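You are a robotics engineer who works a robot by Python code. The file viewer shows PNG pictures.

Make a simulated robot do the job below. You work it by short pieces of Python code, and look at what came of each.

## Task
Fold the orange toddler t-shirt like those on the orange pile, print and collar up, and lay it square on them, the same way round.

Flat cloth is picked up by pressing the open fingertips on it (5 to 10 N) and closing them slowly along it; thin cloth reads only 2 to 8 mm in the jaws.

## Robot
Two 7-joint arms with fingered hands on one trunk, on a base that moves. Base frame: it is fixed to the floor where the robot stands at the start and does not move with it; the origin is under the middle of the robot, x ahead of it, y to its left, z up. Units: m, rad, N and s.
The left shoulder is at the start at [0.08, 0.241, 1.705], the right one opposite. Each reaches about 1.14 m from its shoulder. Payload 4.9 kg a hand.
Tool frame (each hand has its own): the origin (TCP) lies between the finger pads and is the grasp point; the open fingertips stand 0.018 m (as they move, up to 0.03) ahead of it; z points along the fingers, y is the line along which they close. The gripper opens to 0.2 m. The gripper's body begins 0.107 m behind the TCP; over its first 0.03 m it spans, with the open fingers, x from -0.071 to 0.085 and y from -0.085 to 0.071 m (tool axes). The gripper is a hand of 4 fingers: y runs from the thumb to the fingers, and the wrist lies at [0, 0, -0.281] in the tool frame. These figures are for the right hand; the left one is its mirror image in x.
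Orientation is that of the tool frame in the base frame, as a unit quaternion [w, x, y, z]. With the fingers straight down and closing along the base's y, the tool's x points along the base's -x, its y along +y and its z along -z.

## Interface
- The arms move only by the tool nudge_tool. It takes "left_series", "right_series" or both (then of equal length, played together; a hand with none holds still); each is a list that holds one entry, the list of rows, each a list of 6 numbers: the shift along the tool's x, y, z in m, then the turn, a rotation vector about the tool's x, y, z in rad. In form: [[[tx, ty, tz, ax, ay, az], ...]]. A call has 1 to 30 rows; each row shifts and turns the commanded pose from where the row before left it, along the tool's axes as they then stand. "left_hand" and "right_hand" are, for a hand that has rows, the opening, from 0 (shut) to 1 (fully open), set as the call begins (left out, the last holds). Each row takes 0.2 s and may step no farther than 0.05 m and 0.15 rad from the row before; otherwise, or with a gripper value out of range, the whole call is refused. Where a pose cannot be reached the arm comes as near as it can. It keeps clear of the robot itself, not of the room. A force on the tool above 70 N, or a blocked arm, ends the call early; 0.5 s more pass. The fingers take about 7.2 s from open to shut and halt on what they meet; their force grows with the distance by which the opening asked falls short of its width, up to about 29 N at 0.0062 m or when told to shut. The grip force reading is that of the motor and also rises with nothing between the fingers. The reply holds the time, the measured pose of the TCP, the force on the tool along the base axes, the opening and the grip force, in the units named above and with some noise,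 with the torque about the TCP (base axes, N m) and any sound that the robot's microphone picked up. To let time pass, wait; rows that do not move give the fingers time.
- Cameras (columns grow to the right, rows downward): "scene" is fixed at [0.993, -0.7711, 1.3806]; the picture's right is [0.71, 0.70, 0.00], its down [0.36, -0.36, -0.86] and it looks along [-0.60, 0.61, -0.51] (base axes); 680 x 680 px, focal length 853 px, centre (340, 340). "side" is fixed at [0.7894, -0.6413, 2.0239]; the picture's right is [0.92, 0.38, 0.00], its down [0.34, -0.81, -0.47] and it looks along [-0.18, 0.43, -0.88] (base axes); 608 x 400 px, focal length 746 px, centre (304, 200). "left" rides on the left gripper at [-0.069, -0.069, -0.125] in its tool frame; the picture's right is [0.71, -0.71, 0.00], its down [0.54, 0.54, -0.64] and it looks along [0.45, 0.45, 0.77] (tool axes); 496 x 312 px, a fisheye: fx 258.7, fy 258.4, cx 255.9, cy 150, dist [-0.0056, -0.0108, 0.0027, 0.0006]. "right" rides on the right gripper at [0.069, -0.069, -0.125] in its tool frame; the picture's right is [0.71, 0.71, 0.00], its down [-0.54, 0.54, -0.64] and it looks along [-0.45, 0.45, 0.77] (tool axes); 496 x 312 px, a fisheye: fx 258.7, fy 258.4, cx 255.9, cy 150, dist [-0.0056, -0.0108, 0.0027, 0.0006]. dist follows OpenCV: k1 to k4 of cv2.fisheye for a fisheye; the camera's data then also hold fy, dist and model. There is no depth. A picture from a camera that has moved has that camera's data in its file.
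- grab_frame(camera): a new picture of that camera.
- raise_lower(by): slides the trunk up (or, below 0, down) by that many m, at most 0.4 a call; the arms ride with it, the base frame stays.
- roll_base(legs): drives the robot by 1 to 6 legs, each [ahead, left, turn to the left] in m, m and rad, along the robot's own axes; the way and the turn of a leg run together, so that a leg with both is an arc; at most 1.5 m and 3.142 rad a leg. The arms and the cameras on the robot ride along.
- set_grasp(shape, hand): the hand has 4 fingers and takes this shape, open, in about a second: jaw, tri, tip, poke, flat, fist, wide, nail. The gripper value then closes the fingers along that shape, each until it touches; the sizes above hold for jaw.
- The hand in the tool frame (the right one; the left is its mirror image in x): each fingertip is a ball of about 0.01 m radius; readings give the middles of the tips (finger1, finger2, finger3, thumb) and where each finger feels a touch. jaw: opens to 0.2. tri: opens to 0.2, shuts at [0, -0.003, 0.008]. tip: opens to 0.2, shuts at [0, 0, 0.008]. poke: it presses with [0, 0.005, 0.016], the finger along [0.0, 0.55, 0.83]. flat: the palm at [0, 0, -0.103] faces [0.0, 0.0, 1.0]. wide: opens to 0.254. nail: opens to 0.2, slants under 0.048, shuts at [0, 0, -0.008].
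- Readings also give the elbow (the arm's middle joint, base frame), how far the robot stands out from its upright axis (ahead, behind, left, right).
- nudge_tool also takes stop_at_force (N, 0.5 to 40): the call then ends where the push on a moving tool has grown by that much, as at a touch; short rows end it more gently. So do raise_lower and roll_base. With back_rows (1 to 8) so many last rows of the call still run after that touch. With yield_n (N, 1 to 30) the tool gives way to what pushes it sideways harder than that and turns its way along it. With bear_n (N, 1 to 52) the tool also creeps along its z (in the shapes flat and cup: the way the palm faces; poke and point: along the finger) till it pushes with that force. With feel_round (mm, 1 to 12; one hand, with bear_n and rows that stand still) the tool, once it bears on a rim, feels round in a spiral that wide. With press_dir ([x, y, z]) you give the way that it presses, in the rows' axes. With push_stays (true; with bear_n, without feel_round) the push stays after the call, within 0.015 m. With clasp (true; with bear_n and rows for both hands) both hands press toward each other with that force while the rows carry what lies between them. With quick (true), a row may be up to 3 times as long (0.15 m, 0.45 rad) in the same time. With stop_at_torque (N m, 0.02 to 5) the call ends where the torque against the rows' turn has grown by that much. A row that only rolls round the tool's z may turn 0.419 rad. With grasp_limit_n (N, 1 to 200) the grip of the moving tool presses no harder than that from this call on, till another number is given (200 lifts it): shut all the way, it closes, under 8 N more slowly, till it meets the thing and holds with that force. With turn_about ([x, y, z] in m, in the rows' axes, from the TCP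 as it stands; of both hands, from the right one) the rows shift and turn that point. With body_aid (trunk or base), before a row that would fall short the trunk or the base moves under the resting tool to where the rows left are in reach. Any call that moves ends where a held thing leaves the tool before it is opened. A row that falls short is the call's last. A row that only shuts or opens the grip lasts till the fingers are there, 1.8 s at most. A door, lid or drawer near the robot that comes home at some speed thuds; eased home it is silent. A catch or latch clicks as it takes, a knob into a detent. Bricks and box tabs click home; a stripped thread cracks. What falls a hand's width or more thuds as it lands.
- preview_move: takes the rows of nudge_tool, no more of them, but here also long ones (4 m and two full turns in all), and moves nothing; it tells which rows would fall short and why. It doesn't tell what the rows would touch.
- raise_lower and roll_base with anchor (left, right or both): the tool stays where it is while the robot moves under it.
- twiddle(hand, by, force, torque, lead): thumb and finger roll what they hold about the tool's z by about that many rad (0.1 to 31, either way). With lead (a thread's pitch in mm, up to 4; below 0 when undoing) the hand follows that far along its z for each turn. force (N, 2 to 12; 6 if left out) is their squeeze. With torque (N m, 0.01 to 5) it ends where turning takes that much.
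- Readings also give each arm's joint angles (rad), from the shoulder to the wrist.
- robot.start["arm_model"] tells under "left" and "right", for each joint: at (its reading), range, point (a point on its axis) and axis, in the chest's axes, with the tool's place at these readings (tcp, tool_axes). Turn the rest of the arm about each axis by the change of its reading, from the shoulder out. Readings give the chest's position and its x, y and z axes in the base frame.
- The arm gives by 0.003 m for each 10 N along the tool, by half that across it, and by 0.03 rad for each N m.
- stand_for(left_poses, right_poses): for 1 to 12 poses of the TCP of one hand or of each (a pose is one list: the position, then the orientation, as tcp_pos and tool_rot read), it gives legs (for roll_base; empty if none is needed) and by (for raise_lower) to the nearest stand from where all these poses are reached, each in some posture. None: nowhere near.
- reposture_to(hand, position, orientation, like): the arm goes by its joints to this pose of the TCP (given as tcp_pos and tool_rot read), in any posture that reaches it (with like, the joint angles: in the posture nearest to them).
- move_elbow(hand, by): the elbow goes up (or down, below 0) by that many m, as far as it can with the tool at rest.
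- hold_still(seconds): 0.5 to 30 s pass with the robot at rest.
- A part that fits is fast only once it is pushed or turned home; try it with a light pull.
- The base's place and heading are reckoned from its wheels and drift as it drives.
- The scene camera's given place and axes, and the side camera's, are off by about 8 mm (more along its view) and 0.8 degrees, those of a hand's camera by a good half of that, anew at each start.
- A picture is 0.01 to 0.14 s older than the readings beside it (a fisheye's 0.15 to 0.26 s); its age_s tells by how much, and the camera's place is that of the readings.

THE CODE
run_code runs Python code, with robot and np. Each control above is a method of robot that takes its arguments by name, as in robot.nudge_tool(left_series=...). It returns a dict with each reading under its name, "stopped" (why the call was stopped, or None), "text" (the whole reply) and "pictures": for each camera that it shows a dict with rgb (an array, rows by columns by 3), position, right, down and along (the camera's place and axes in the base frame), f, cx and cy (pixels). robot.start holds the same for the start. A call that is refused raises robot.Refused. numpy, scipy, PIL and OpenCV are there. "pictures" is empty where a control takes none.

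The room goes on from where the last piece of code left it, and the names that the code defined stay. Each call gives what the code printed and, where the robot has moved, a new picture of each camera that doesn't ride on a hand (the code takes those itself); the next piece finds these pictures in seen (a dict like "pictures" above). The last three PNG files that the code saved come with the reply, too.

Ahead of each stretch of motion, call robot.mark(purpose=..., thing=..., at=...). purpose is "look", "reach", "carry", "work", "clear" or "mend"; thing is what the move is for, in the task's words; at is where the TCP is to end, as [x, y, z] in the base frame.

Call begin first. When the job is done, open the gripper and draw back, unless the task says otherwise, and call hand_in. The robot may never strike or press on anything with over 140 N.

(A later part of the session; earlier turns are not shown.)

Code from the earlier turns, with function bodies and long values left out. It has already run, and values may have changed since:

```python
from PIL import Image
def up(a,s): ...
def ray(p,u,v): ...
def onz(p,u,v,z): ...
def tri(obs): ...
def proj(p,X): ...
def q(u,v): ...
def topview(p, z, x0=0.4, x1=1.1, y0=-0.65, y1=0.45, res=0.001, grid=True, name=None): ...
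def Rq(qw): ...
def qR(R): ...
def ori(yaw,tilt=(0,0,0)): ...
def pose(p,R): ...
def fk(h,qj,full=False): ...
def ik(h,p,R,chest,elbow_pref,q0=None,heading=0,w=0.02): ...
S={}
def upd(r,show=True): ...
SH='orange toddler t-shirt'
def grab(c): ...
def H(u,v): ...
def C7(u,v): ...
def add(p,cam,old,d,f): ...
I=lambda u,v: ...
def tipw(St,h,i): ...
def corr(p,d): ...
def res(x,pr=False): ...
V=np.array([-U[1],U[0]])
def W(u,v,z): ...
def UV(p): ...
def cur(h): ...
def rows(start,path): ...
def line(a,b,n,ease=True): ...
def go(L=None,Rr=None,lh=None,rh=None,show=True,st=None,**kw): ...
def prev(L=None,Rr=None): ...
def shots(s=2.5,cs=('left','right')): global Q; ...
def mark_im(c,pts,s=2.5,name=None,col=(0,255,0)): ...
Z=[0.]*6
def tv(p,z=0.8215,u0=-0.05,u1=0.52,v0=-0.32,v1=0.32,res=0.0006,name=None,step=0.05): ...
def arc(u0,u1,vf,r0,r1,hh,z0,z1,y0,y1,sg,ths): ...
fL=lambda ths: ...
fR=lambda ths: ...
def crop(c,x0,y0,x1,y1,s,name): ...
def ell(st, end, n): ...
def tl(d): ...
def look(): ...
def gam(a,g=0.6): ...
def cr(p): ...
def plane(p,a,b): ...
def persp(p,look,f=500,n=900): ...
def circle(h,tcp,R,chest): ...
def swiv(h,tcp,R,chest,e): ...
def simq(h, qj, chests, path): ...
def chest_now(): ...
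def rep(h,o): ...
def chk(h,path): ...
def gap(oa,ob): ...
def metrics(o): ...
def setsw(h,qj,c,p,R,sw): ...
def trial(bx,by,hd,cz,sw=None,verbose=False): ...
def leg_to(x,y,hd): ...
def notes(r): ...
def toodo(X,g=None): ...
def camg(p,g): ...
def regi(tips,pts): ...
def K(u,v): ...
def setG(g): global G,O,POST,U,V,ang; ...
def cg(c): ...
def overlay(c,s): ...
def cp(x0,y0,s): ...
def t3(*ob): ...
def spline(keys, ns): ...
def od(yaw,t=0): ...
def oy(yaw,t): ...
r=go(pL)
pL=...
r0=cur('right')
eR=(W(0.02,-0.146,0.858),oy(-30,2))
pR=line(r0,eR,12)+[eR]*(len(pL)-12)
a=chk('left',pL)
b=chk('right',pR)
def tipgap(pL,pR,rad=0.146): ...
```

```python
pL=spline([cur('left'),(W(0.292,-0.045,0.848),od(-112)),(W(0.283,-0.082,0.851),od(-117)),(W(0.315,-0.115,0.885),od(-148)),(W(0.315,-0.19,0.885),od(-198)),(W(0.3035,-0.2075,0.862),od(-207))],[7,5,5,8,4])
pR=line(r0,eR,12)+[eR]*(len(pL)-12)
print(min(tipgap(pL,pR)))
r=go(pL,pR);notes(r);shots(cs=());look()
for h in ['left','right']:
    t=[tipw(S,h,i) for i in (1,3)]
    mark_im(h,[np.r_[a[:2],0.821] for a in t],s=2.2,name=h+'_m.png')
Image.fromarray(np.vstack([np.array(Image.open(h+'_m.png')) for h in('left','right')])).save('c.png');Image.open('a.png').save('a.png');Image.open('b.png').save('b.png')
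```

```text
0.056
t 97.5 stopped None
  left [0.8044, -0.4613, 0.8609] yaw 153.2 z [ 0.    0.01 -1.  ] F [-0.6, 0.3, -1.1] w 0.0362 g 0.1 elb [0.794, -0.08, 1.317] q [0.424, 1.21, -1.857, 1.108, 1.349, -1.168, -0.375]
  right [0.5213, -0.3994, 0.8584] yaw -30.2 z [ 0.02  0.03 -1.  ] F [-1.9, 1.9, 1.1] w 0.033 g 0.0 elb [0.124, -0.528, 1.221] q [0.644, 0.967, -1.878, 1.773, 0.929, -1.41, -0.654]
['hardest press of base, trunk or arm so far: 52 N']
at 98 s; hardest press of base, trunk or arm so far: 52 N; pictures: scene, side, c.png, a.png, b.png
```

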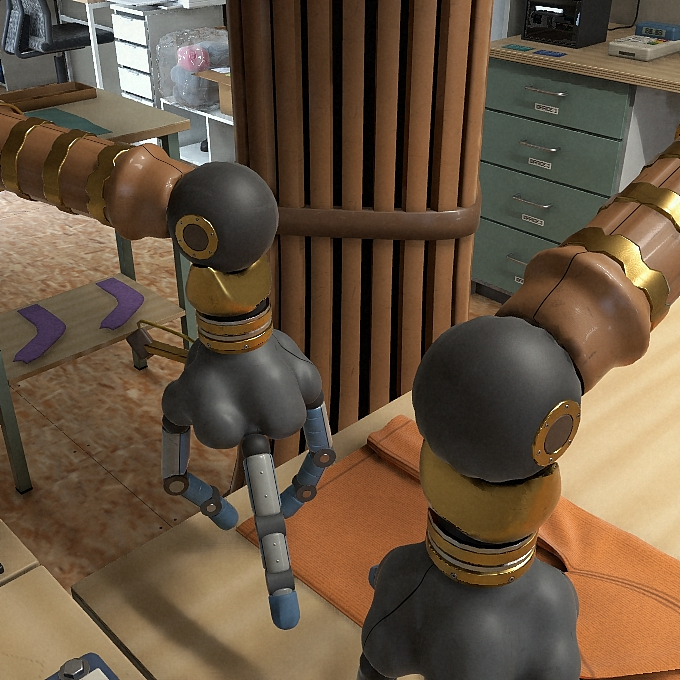

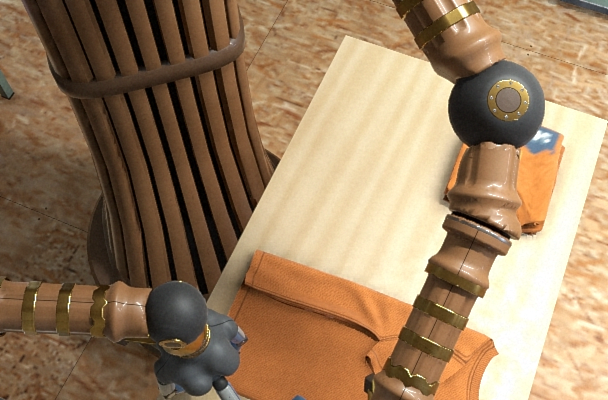

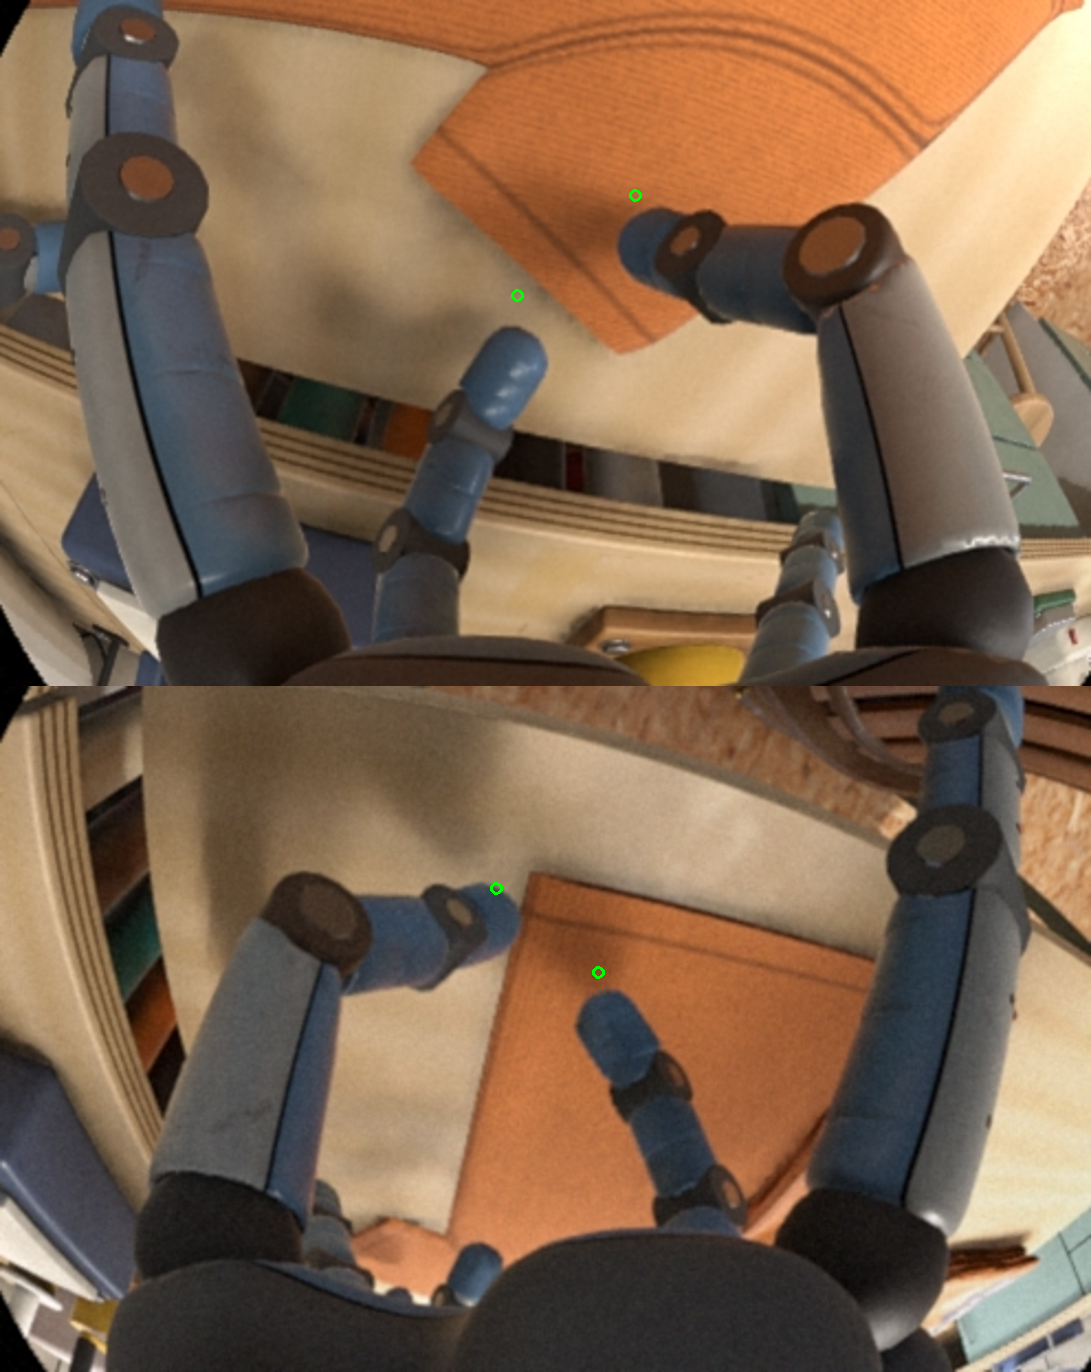

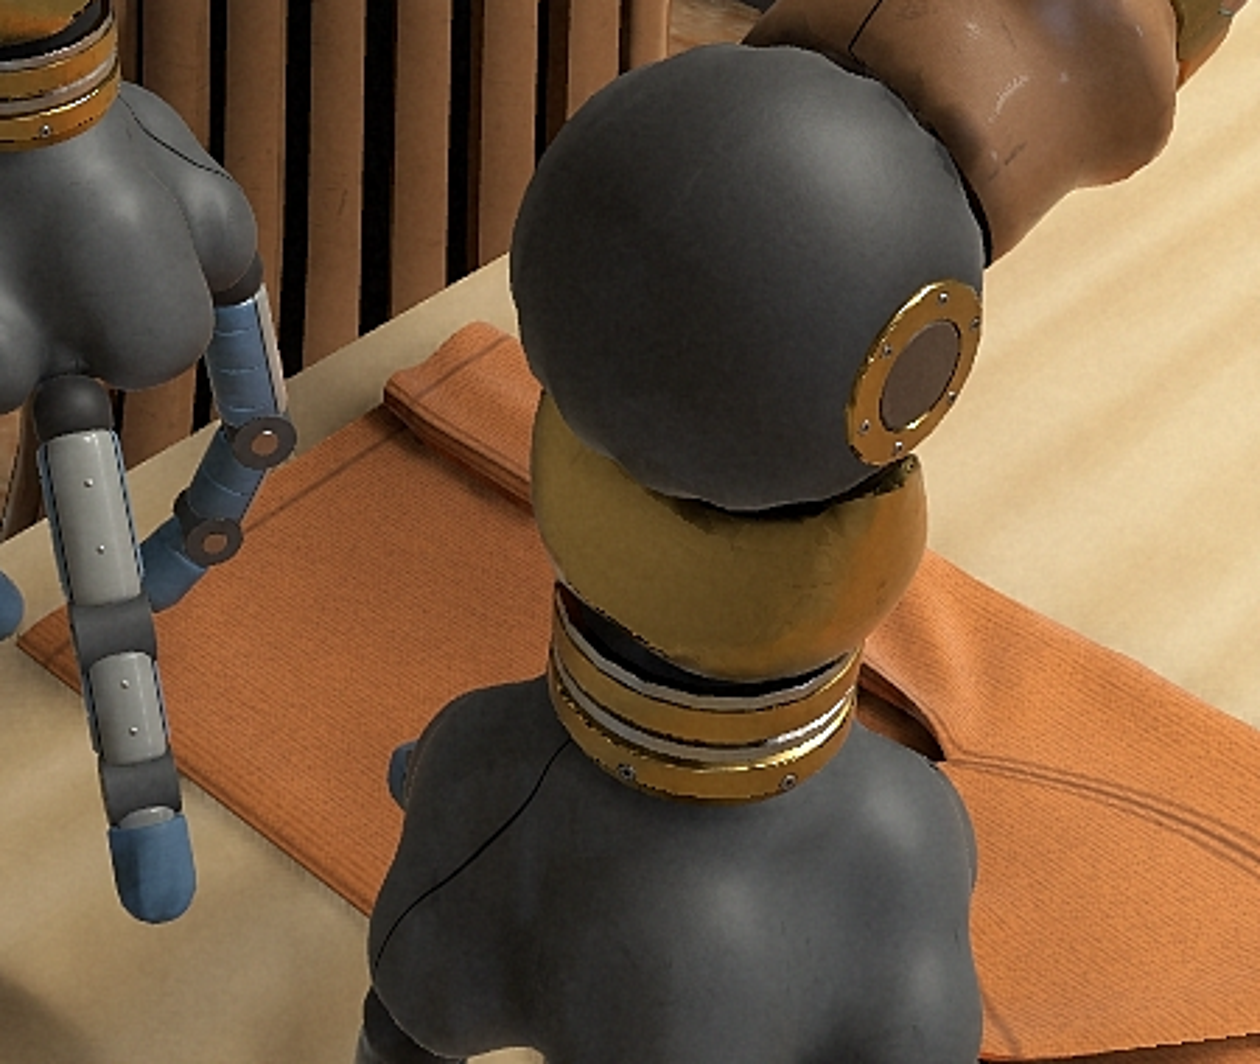

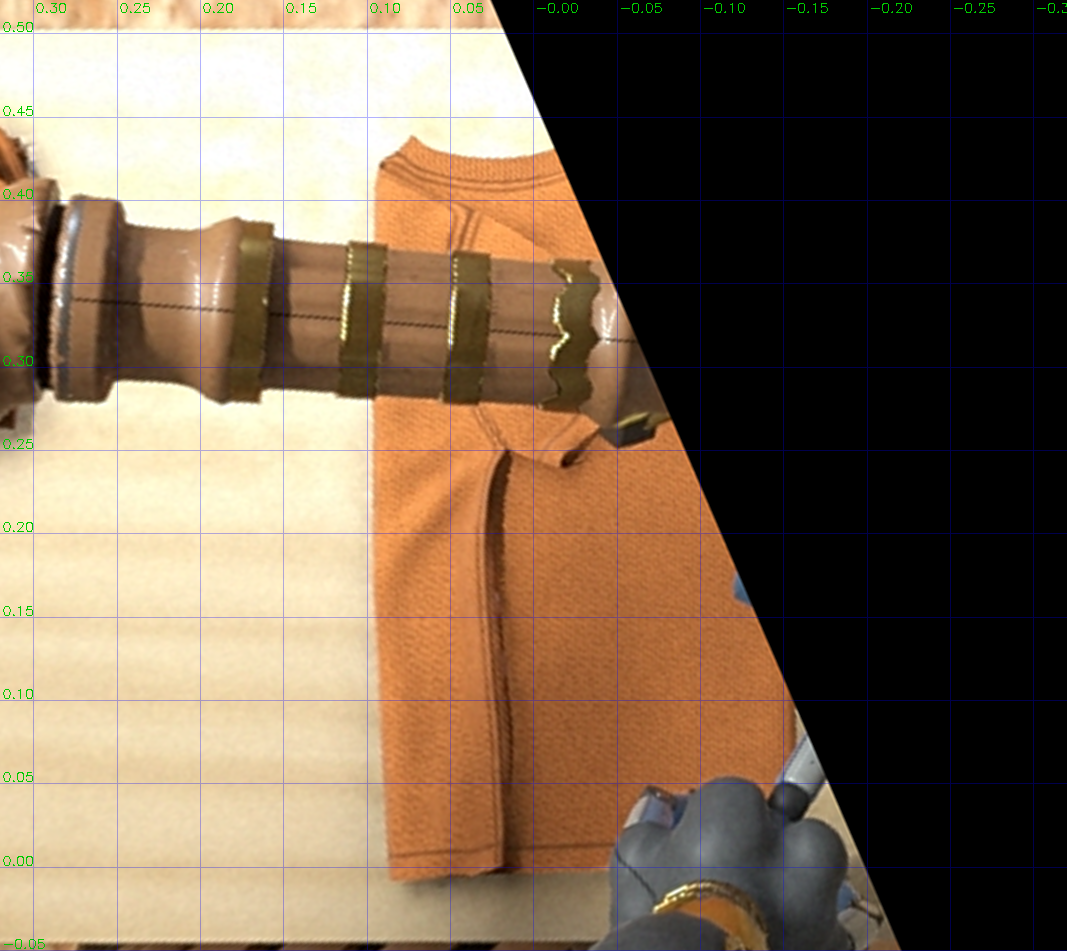

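```python
robot.mark(purpose='reach',thing=SH,at=[float(v) for v in W(0.3035,-0.2075,0.84)])
a=(W(0.3035,-0.2075,0.849),oy(-207,-1.5));b=(W(0.023,-0.146,0.848),oy(-30,2))
r=go(line(cur('left'),a,2,False)+[a]*8,line(cur('right'),b,2,False)+[b]*8,bear_n=7)
robot.mark(purpose='work',thing=SH,at=[float(v) for v in W(0.31,-0.194,0.84)])
r=upd(robot.nudge_tool(left_series=[[[0,-0.0027,0,0,0,0]]*6+[Z]*3],right_series=[[[0,0.0025,0,0,0,0]]*6+[Z]*3],left_hand=0,right_hand=0,bear_n=7));notes(r)
shots();print(UV(S['left_tcp_pos']),UV(S['right_tcp_pos']));tv(Q['side'],name='b.png');
```

```text
t 100.0 stopped None
  left [0.8057, -0.4621, 0.8392] yaw 152.8 z [ 0.01  0.02 -1.  ] F [-2.9, 1.1, 7.2] w 0.0358 g 0.0 elb [0.781, -0.09, 1.304] q [0.389, 1.178, -1.854, 1.033, 1.34, -1.155, -0.412]
  right [0.5251, -0.3993, 0.8433] yaw -30.2 z [ 0.02  0.03 -1.  ] F [-2.2, 0.4, 2.3] w 0.033 g 0.0 elb [0.129, -0.523, 1.215] q [0.63, 0.951, -1.883, 1.733, 0.918, -1.388, -0.67]
t 102.3 stopped None
  left [0.8135, -0.4471, 0.8413] yaw 152.9 z [ 0.01  0.01 -1.  ] F [-1.3, 0.4, 7.2] w 0.0 g 28.6 elb [0.791, -0.074, 1.304] q [0.435, 1.18, -1.861, 1.082, 1.323, -1.159, -0.405]
  right [0.533, -0.3851, 0.8425] yaw -30.2 z [ 0.02  0.03 -1.  ] F [-0.7, -1.3, 5.4] w 0.0 g 29.2 elb [0.139, -0.518, 1.211] q [0.602, 0.937, -1.873, 1.728, 0.909, -1.393, -0.649]
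['hardest press of base, trunk or arm so far: 52 N']
[ 0.3116 -0.1935] [ 0.031  -0.1321]
at 103 s; hardest press of base, trunk or arm so far: 52 N; pictures: scene, side, left.png, right.png, b.png
```

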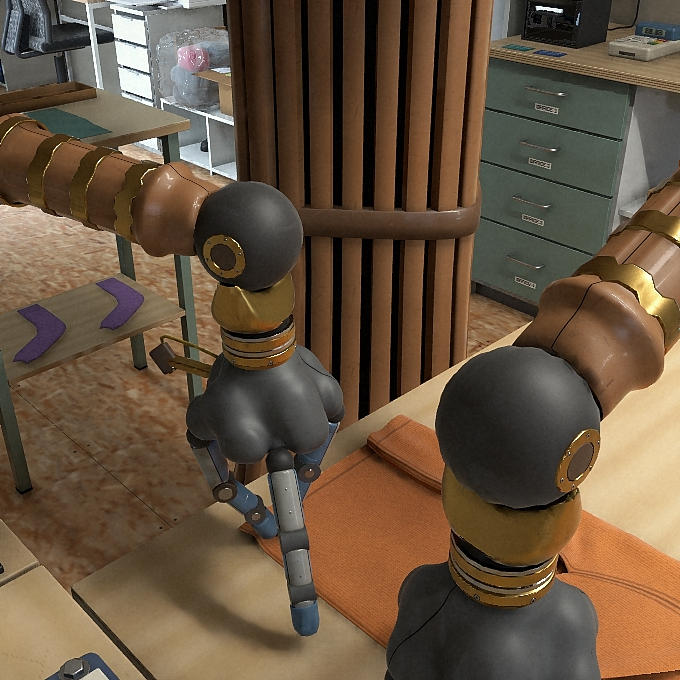

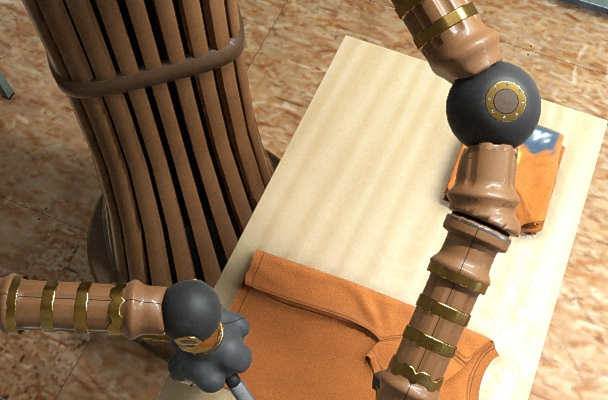

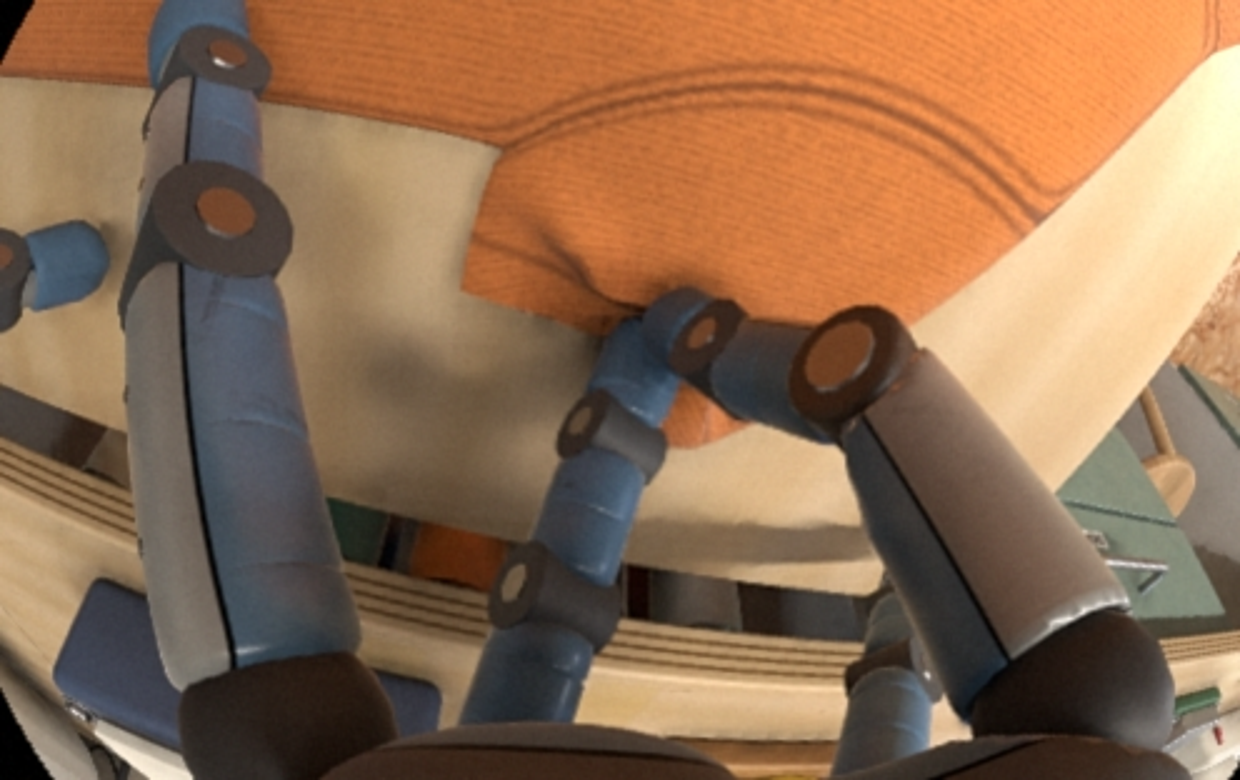

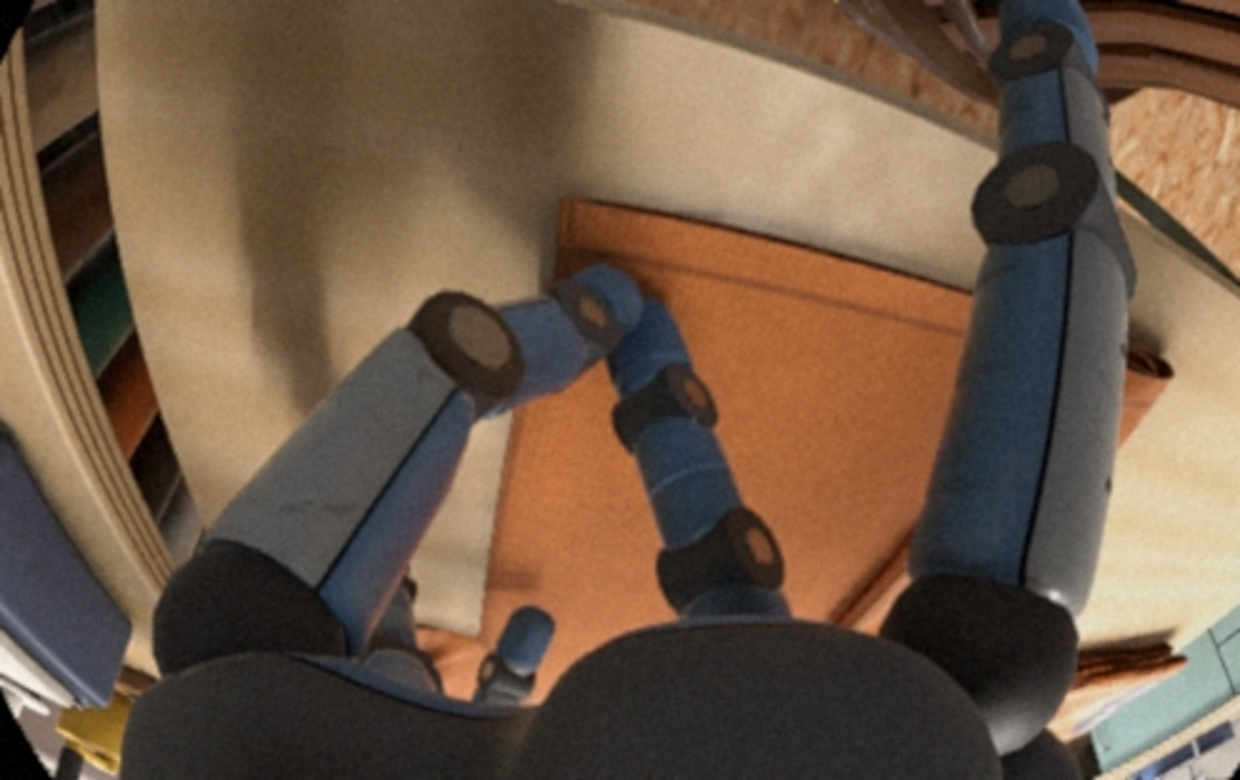

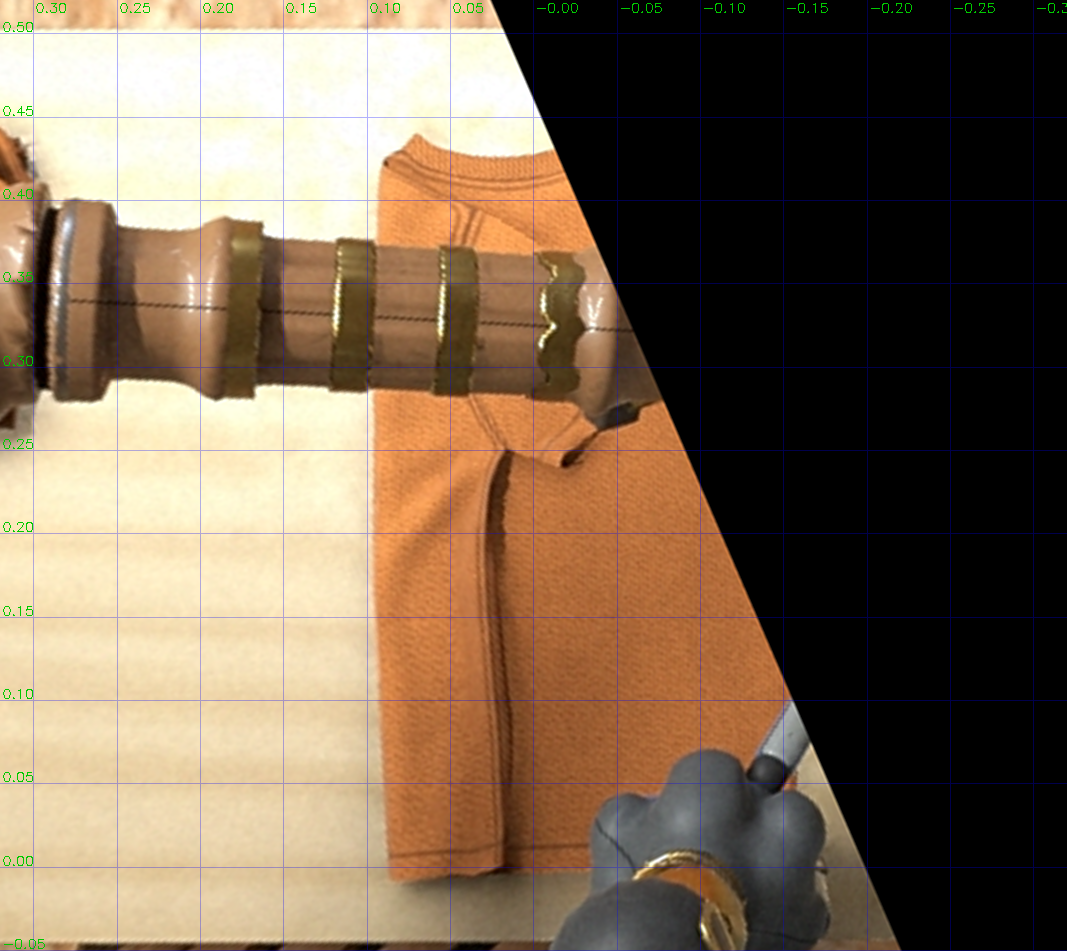

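```python
l0=cur('left');r0=cur('right')
r=go(line(l0,(l0[0]+np.r_[V*0.002,0.02],l0[1]),3,False),line(r0,(r0[0]+np.r_[V*0.001,0.010],r0[1]),3,False));shots()
crop('scene',200,430,380,610,5,'a.png')
```

```text
t 106.2 stopped None
  left [0.8133, -0.4448, 0.8577] yaw 152.8 z [ 0.01  0.02 -1.  ] F [-0.4, 0.4, -1.2] w 0.0 g 29.8 elb [0.8, -0.067, 1.312] q [0.459, 1.199, -1.854, 1.134, 1.319, -1.187, -0.382]
  right [0.533, -0.3848, 0.8507] yaw -30.2 z [ 0.02  0.03 -1.  ] F [-0.9, -0.3, 0.0] w 0.0 g 29.3 elb [0.138, -0.52, 1.213] q [0.604, 0.944, -1.868, 1.747, 0.915, -1.408, -0.641]
at 106 s; hardest press of base, trunk or arm so far: 52 N; pictures: scene, side, left.png, right.png, a.png
```

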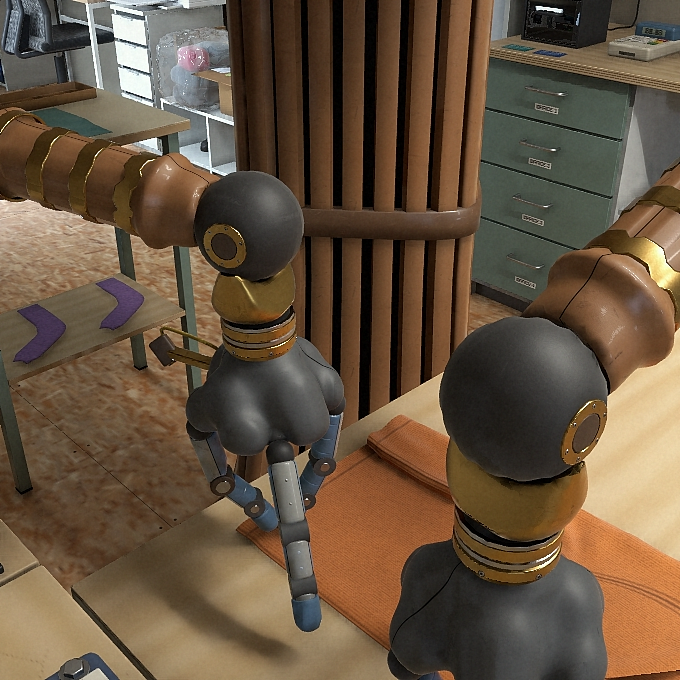

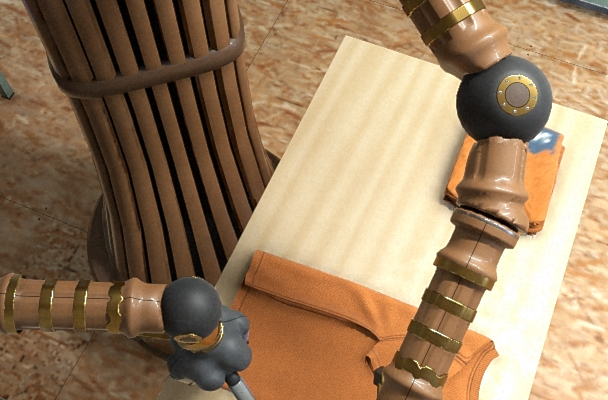

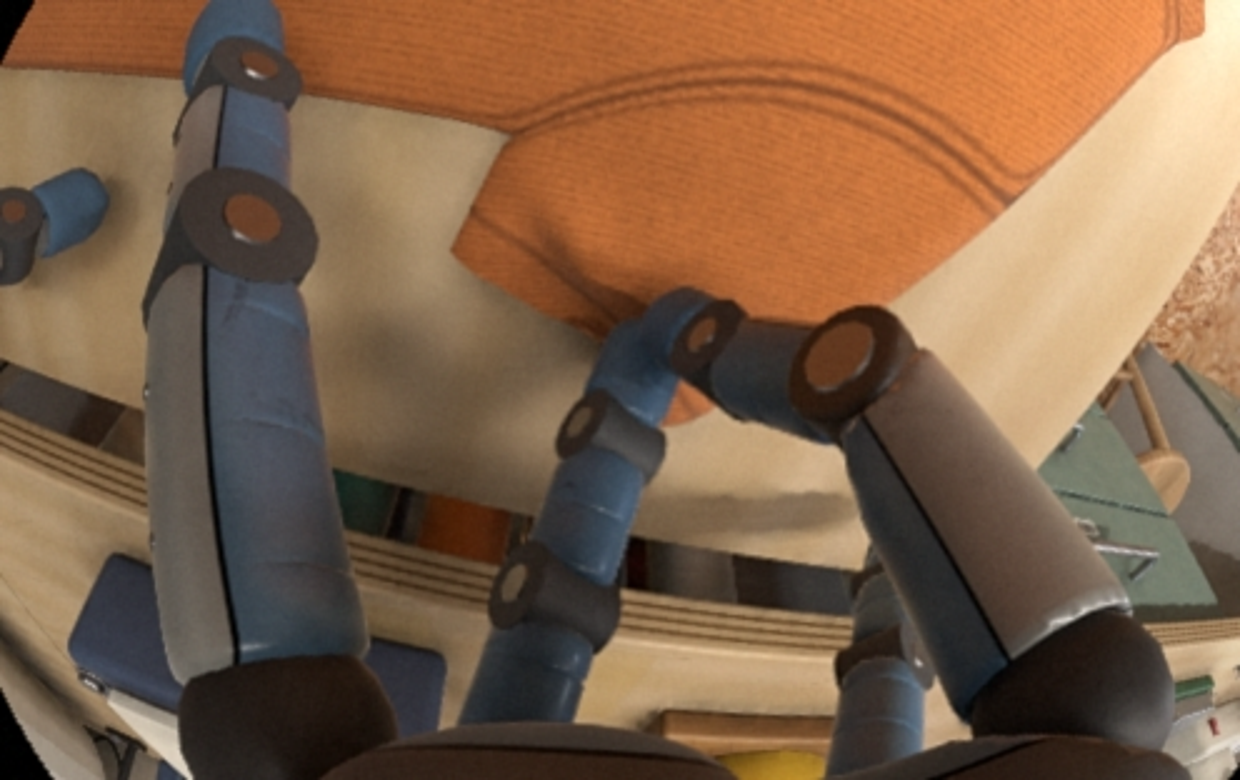

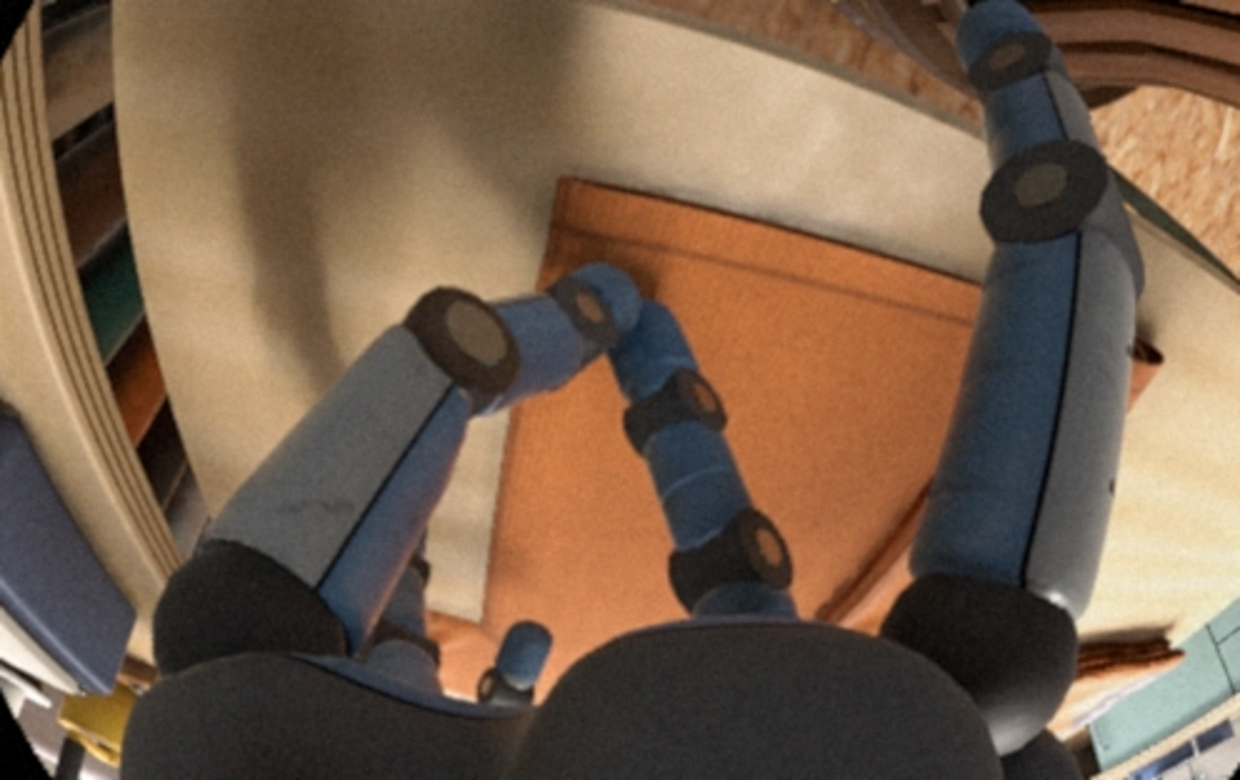

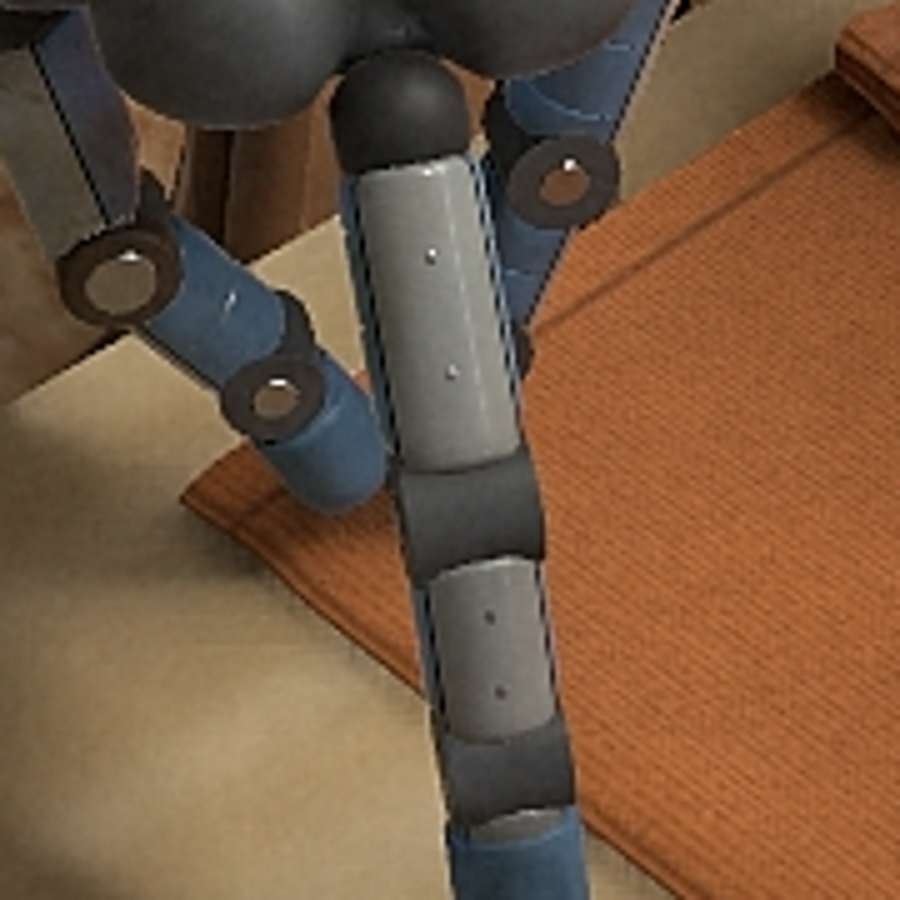

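```python
for nm,a in [('low',(452,252)),('pit',(511,135)),('edge at finger',(598,341)),('tip',(675,428))]:
    print(nm,UV(onz(Q['left'],*H(*a),0.8215)),UV(onz(Q['left'],*H(*a),0.838)))
print('tips',[np.r_[UV(tipw(S,'left',i)),tipw(S,'left',i)[2].round(4)] for i in(1,3)])
up(gam(Q['left']['rgb'][70:190,160:320],0.8),8).save('a.png');up(gam(Q['right']['rgb'][215:300,150:250],0.8),10).save('b.png')
```

```text
low [ 0.2535 -0.1955] [ 0.2558 -0.1857]
pit [ 0.2626 -0.1568] [ 0.2641 -0.151 ]
edge at finger [ 0.3023 -0.2138] [ 0.2997 -0.2021]
tip [ 0.3375 -0.2415] [ 0.3313 -0.227 ]
tips [array([ 0.3102, -0.1953,  0.8475]), array([ 0.3142, -0.1846,  0.8499])]
at 106 s; hardest press of base, trunk or arm so far: 52 N; pictures: a.png, b.png
```

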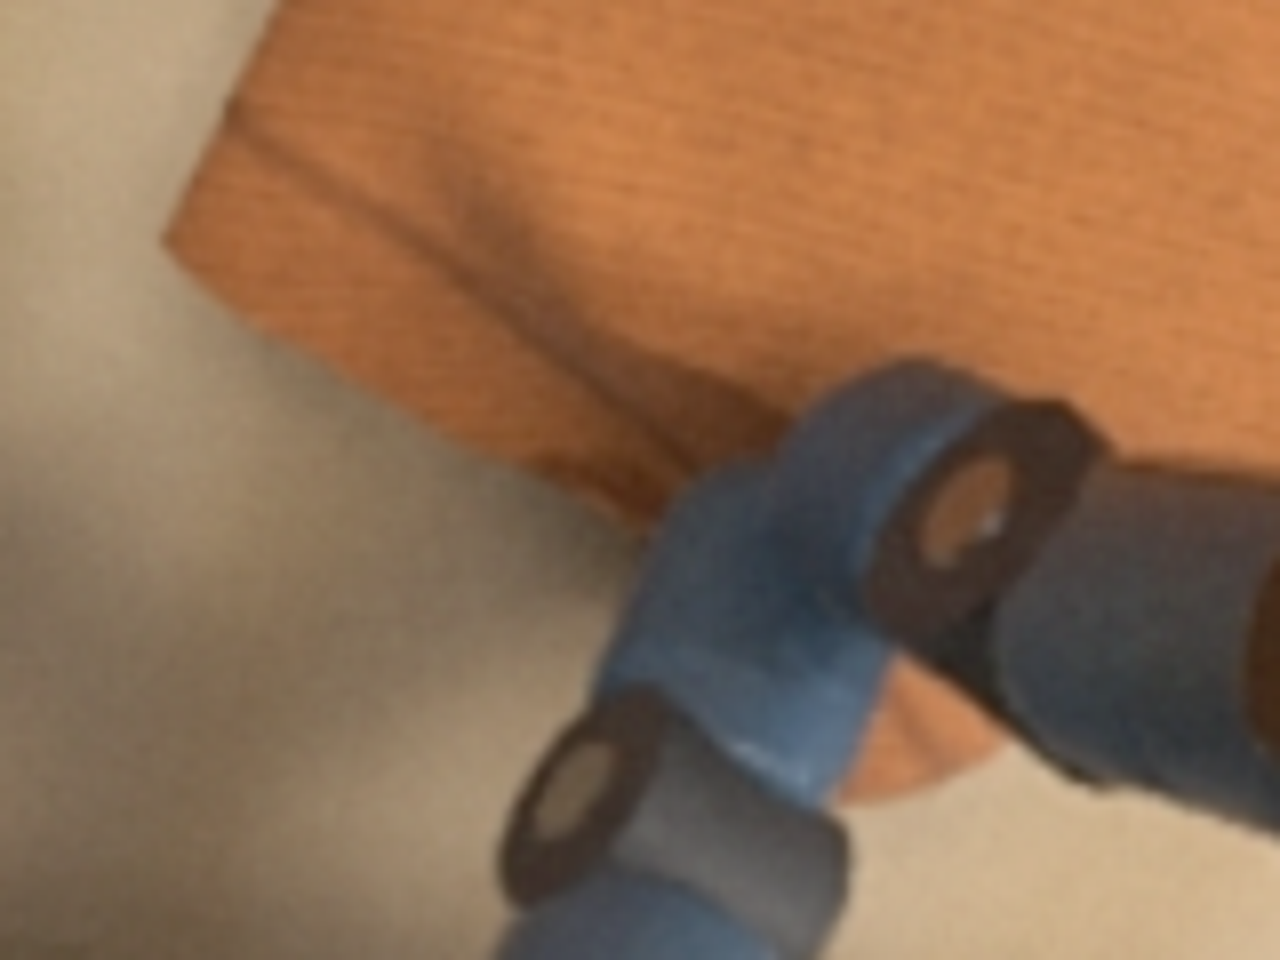

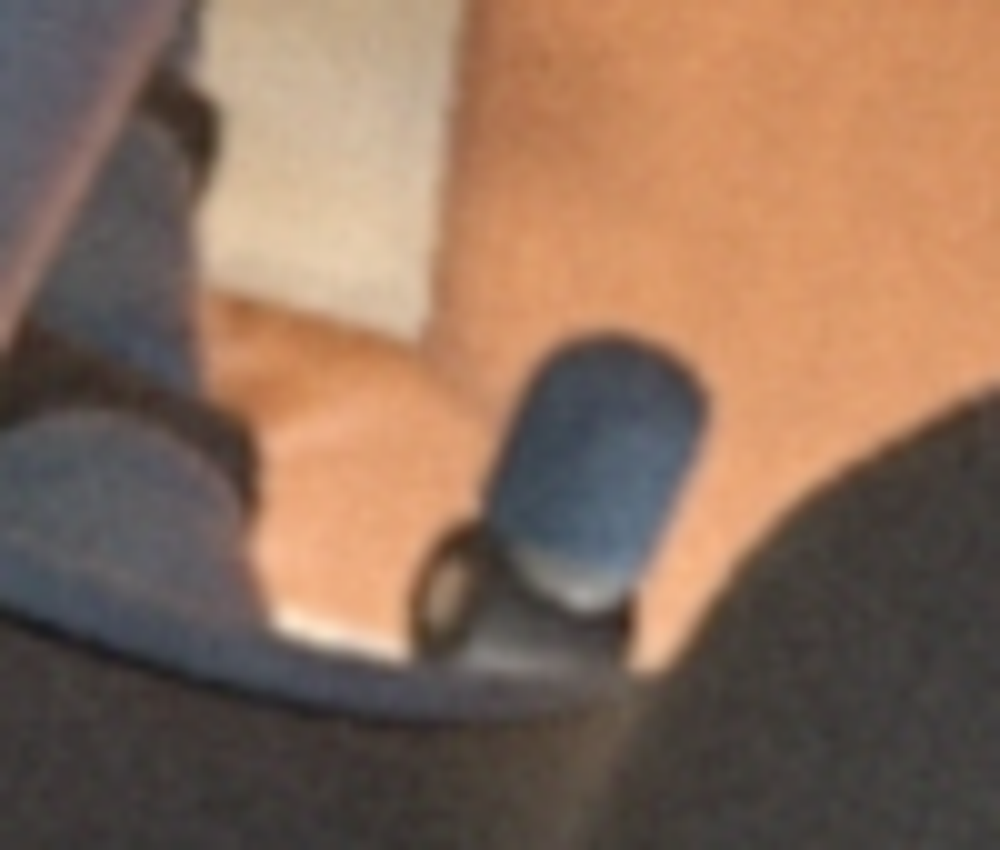

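```python
def tipd(h): t=np.array(S[h+'_fingertips']);return round(float(np.linalg.norm(t[1]-t[3])),4)
print(tipd('left'),tipd('right'))
robot.mark(purpose='mend',thing=SH,at=[float(v) for v in W(0.316,-0.185,0.84)])
a=(W(0.316,-0.185,0.850),oy(-208,0));b=(W(0.0265,-0.129,0.851),oy(-40,0))
r=go(line(cur('left'),a,8),line(cur('right'),b,8),0.19,0.19)
r=upd(robot.nudge_tool(left_series=[[Z]*9],right_series=[[Z]*9],bear_n=8));shots(cs=())
for h in ['left','right']:
    mark_im(h,[np.r_[tipw(S,h,i)[:2],0.8215] for i in (1,3)],s=2.2,name=h+'_m.png')
Image.fromarray(np.vstack([np.array(Image.open(h+'_m.png')) for h in('left','right')])).save('c.png')
```

```text
0.0117 0.0133
t 108.4 stopped None
  left [0.8182, -0.4381, 0.85] yaw 151.9 z [-0.  0. -1.] F [-0.6, -0.9, -0.7] w 0.039 g 0.1 elb [0.802, -0.057, 1.306] q [0.483, 1.185, -1.854, 1.14, 1.314, -1.166, -0.419]
  right [0.5286, -0.3815, 0.8505] yaw -40.0 z [ 0. -0. -1.] F [0.8, -0.6, -0.4] w 0.0381 g 0.1 elb [0.137, -0.511, 1.202] q [0.604, 0.911, -1.852, 1.761, 0.862, -1.468, -0.461]
t 110.7 stopped None
  left [0.8185, -0.4381, 0.8396] yaw 151.9 z [ 0.    0.01 -1.  ] F [1.3, 1.2, 7.6] w 0.0384 g 0.1 elb [0.796, -0.062, 1.3] q [0.468, 1.169, -1.852, 1.105, 1.306, -1.159, -0.431]
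  right [0.5287, -0.3818, 0.8402] yaw -40.0 z [ 0. -0. -1.] F [-1.8, -0.3, 8.7] w 0.0371 g 0.0 elb [0.138, -0.508, 1.198] q [0.6, 0.901, -1.859, 1.735, 0.853, -1.45, -0.473]
at 111 s; hardest press of base, trunk or arm so far: 52 N; pictures: scene, side, left_m.png, right_m.png, c.png
```

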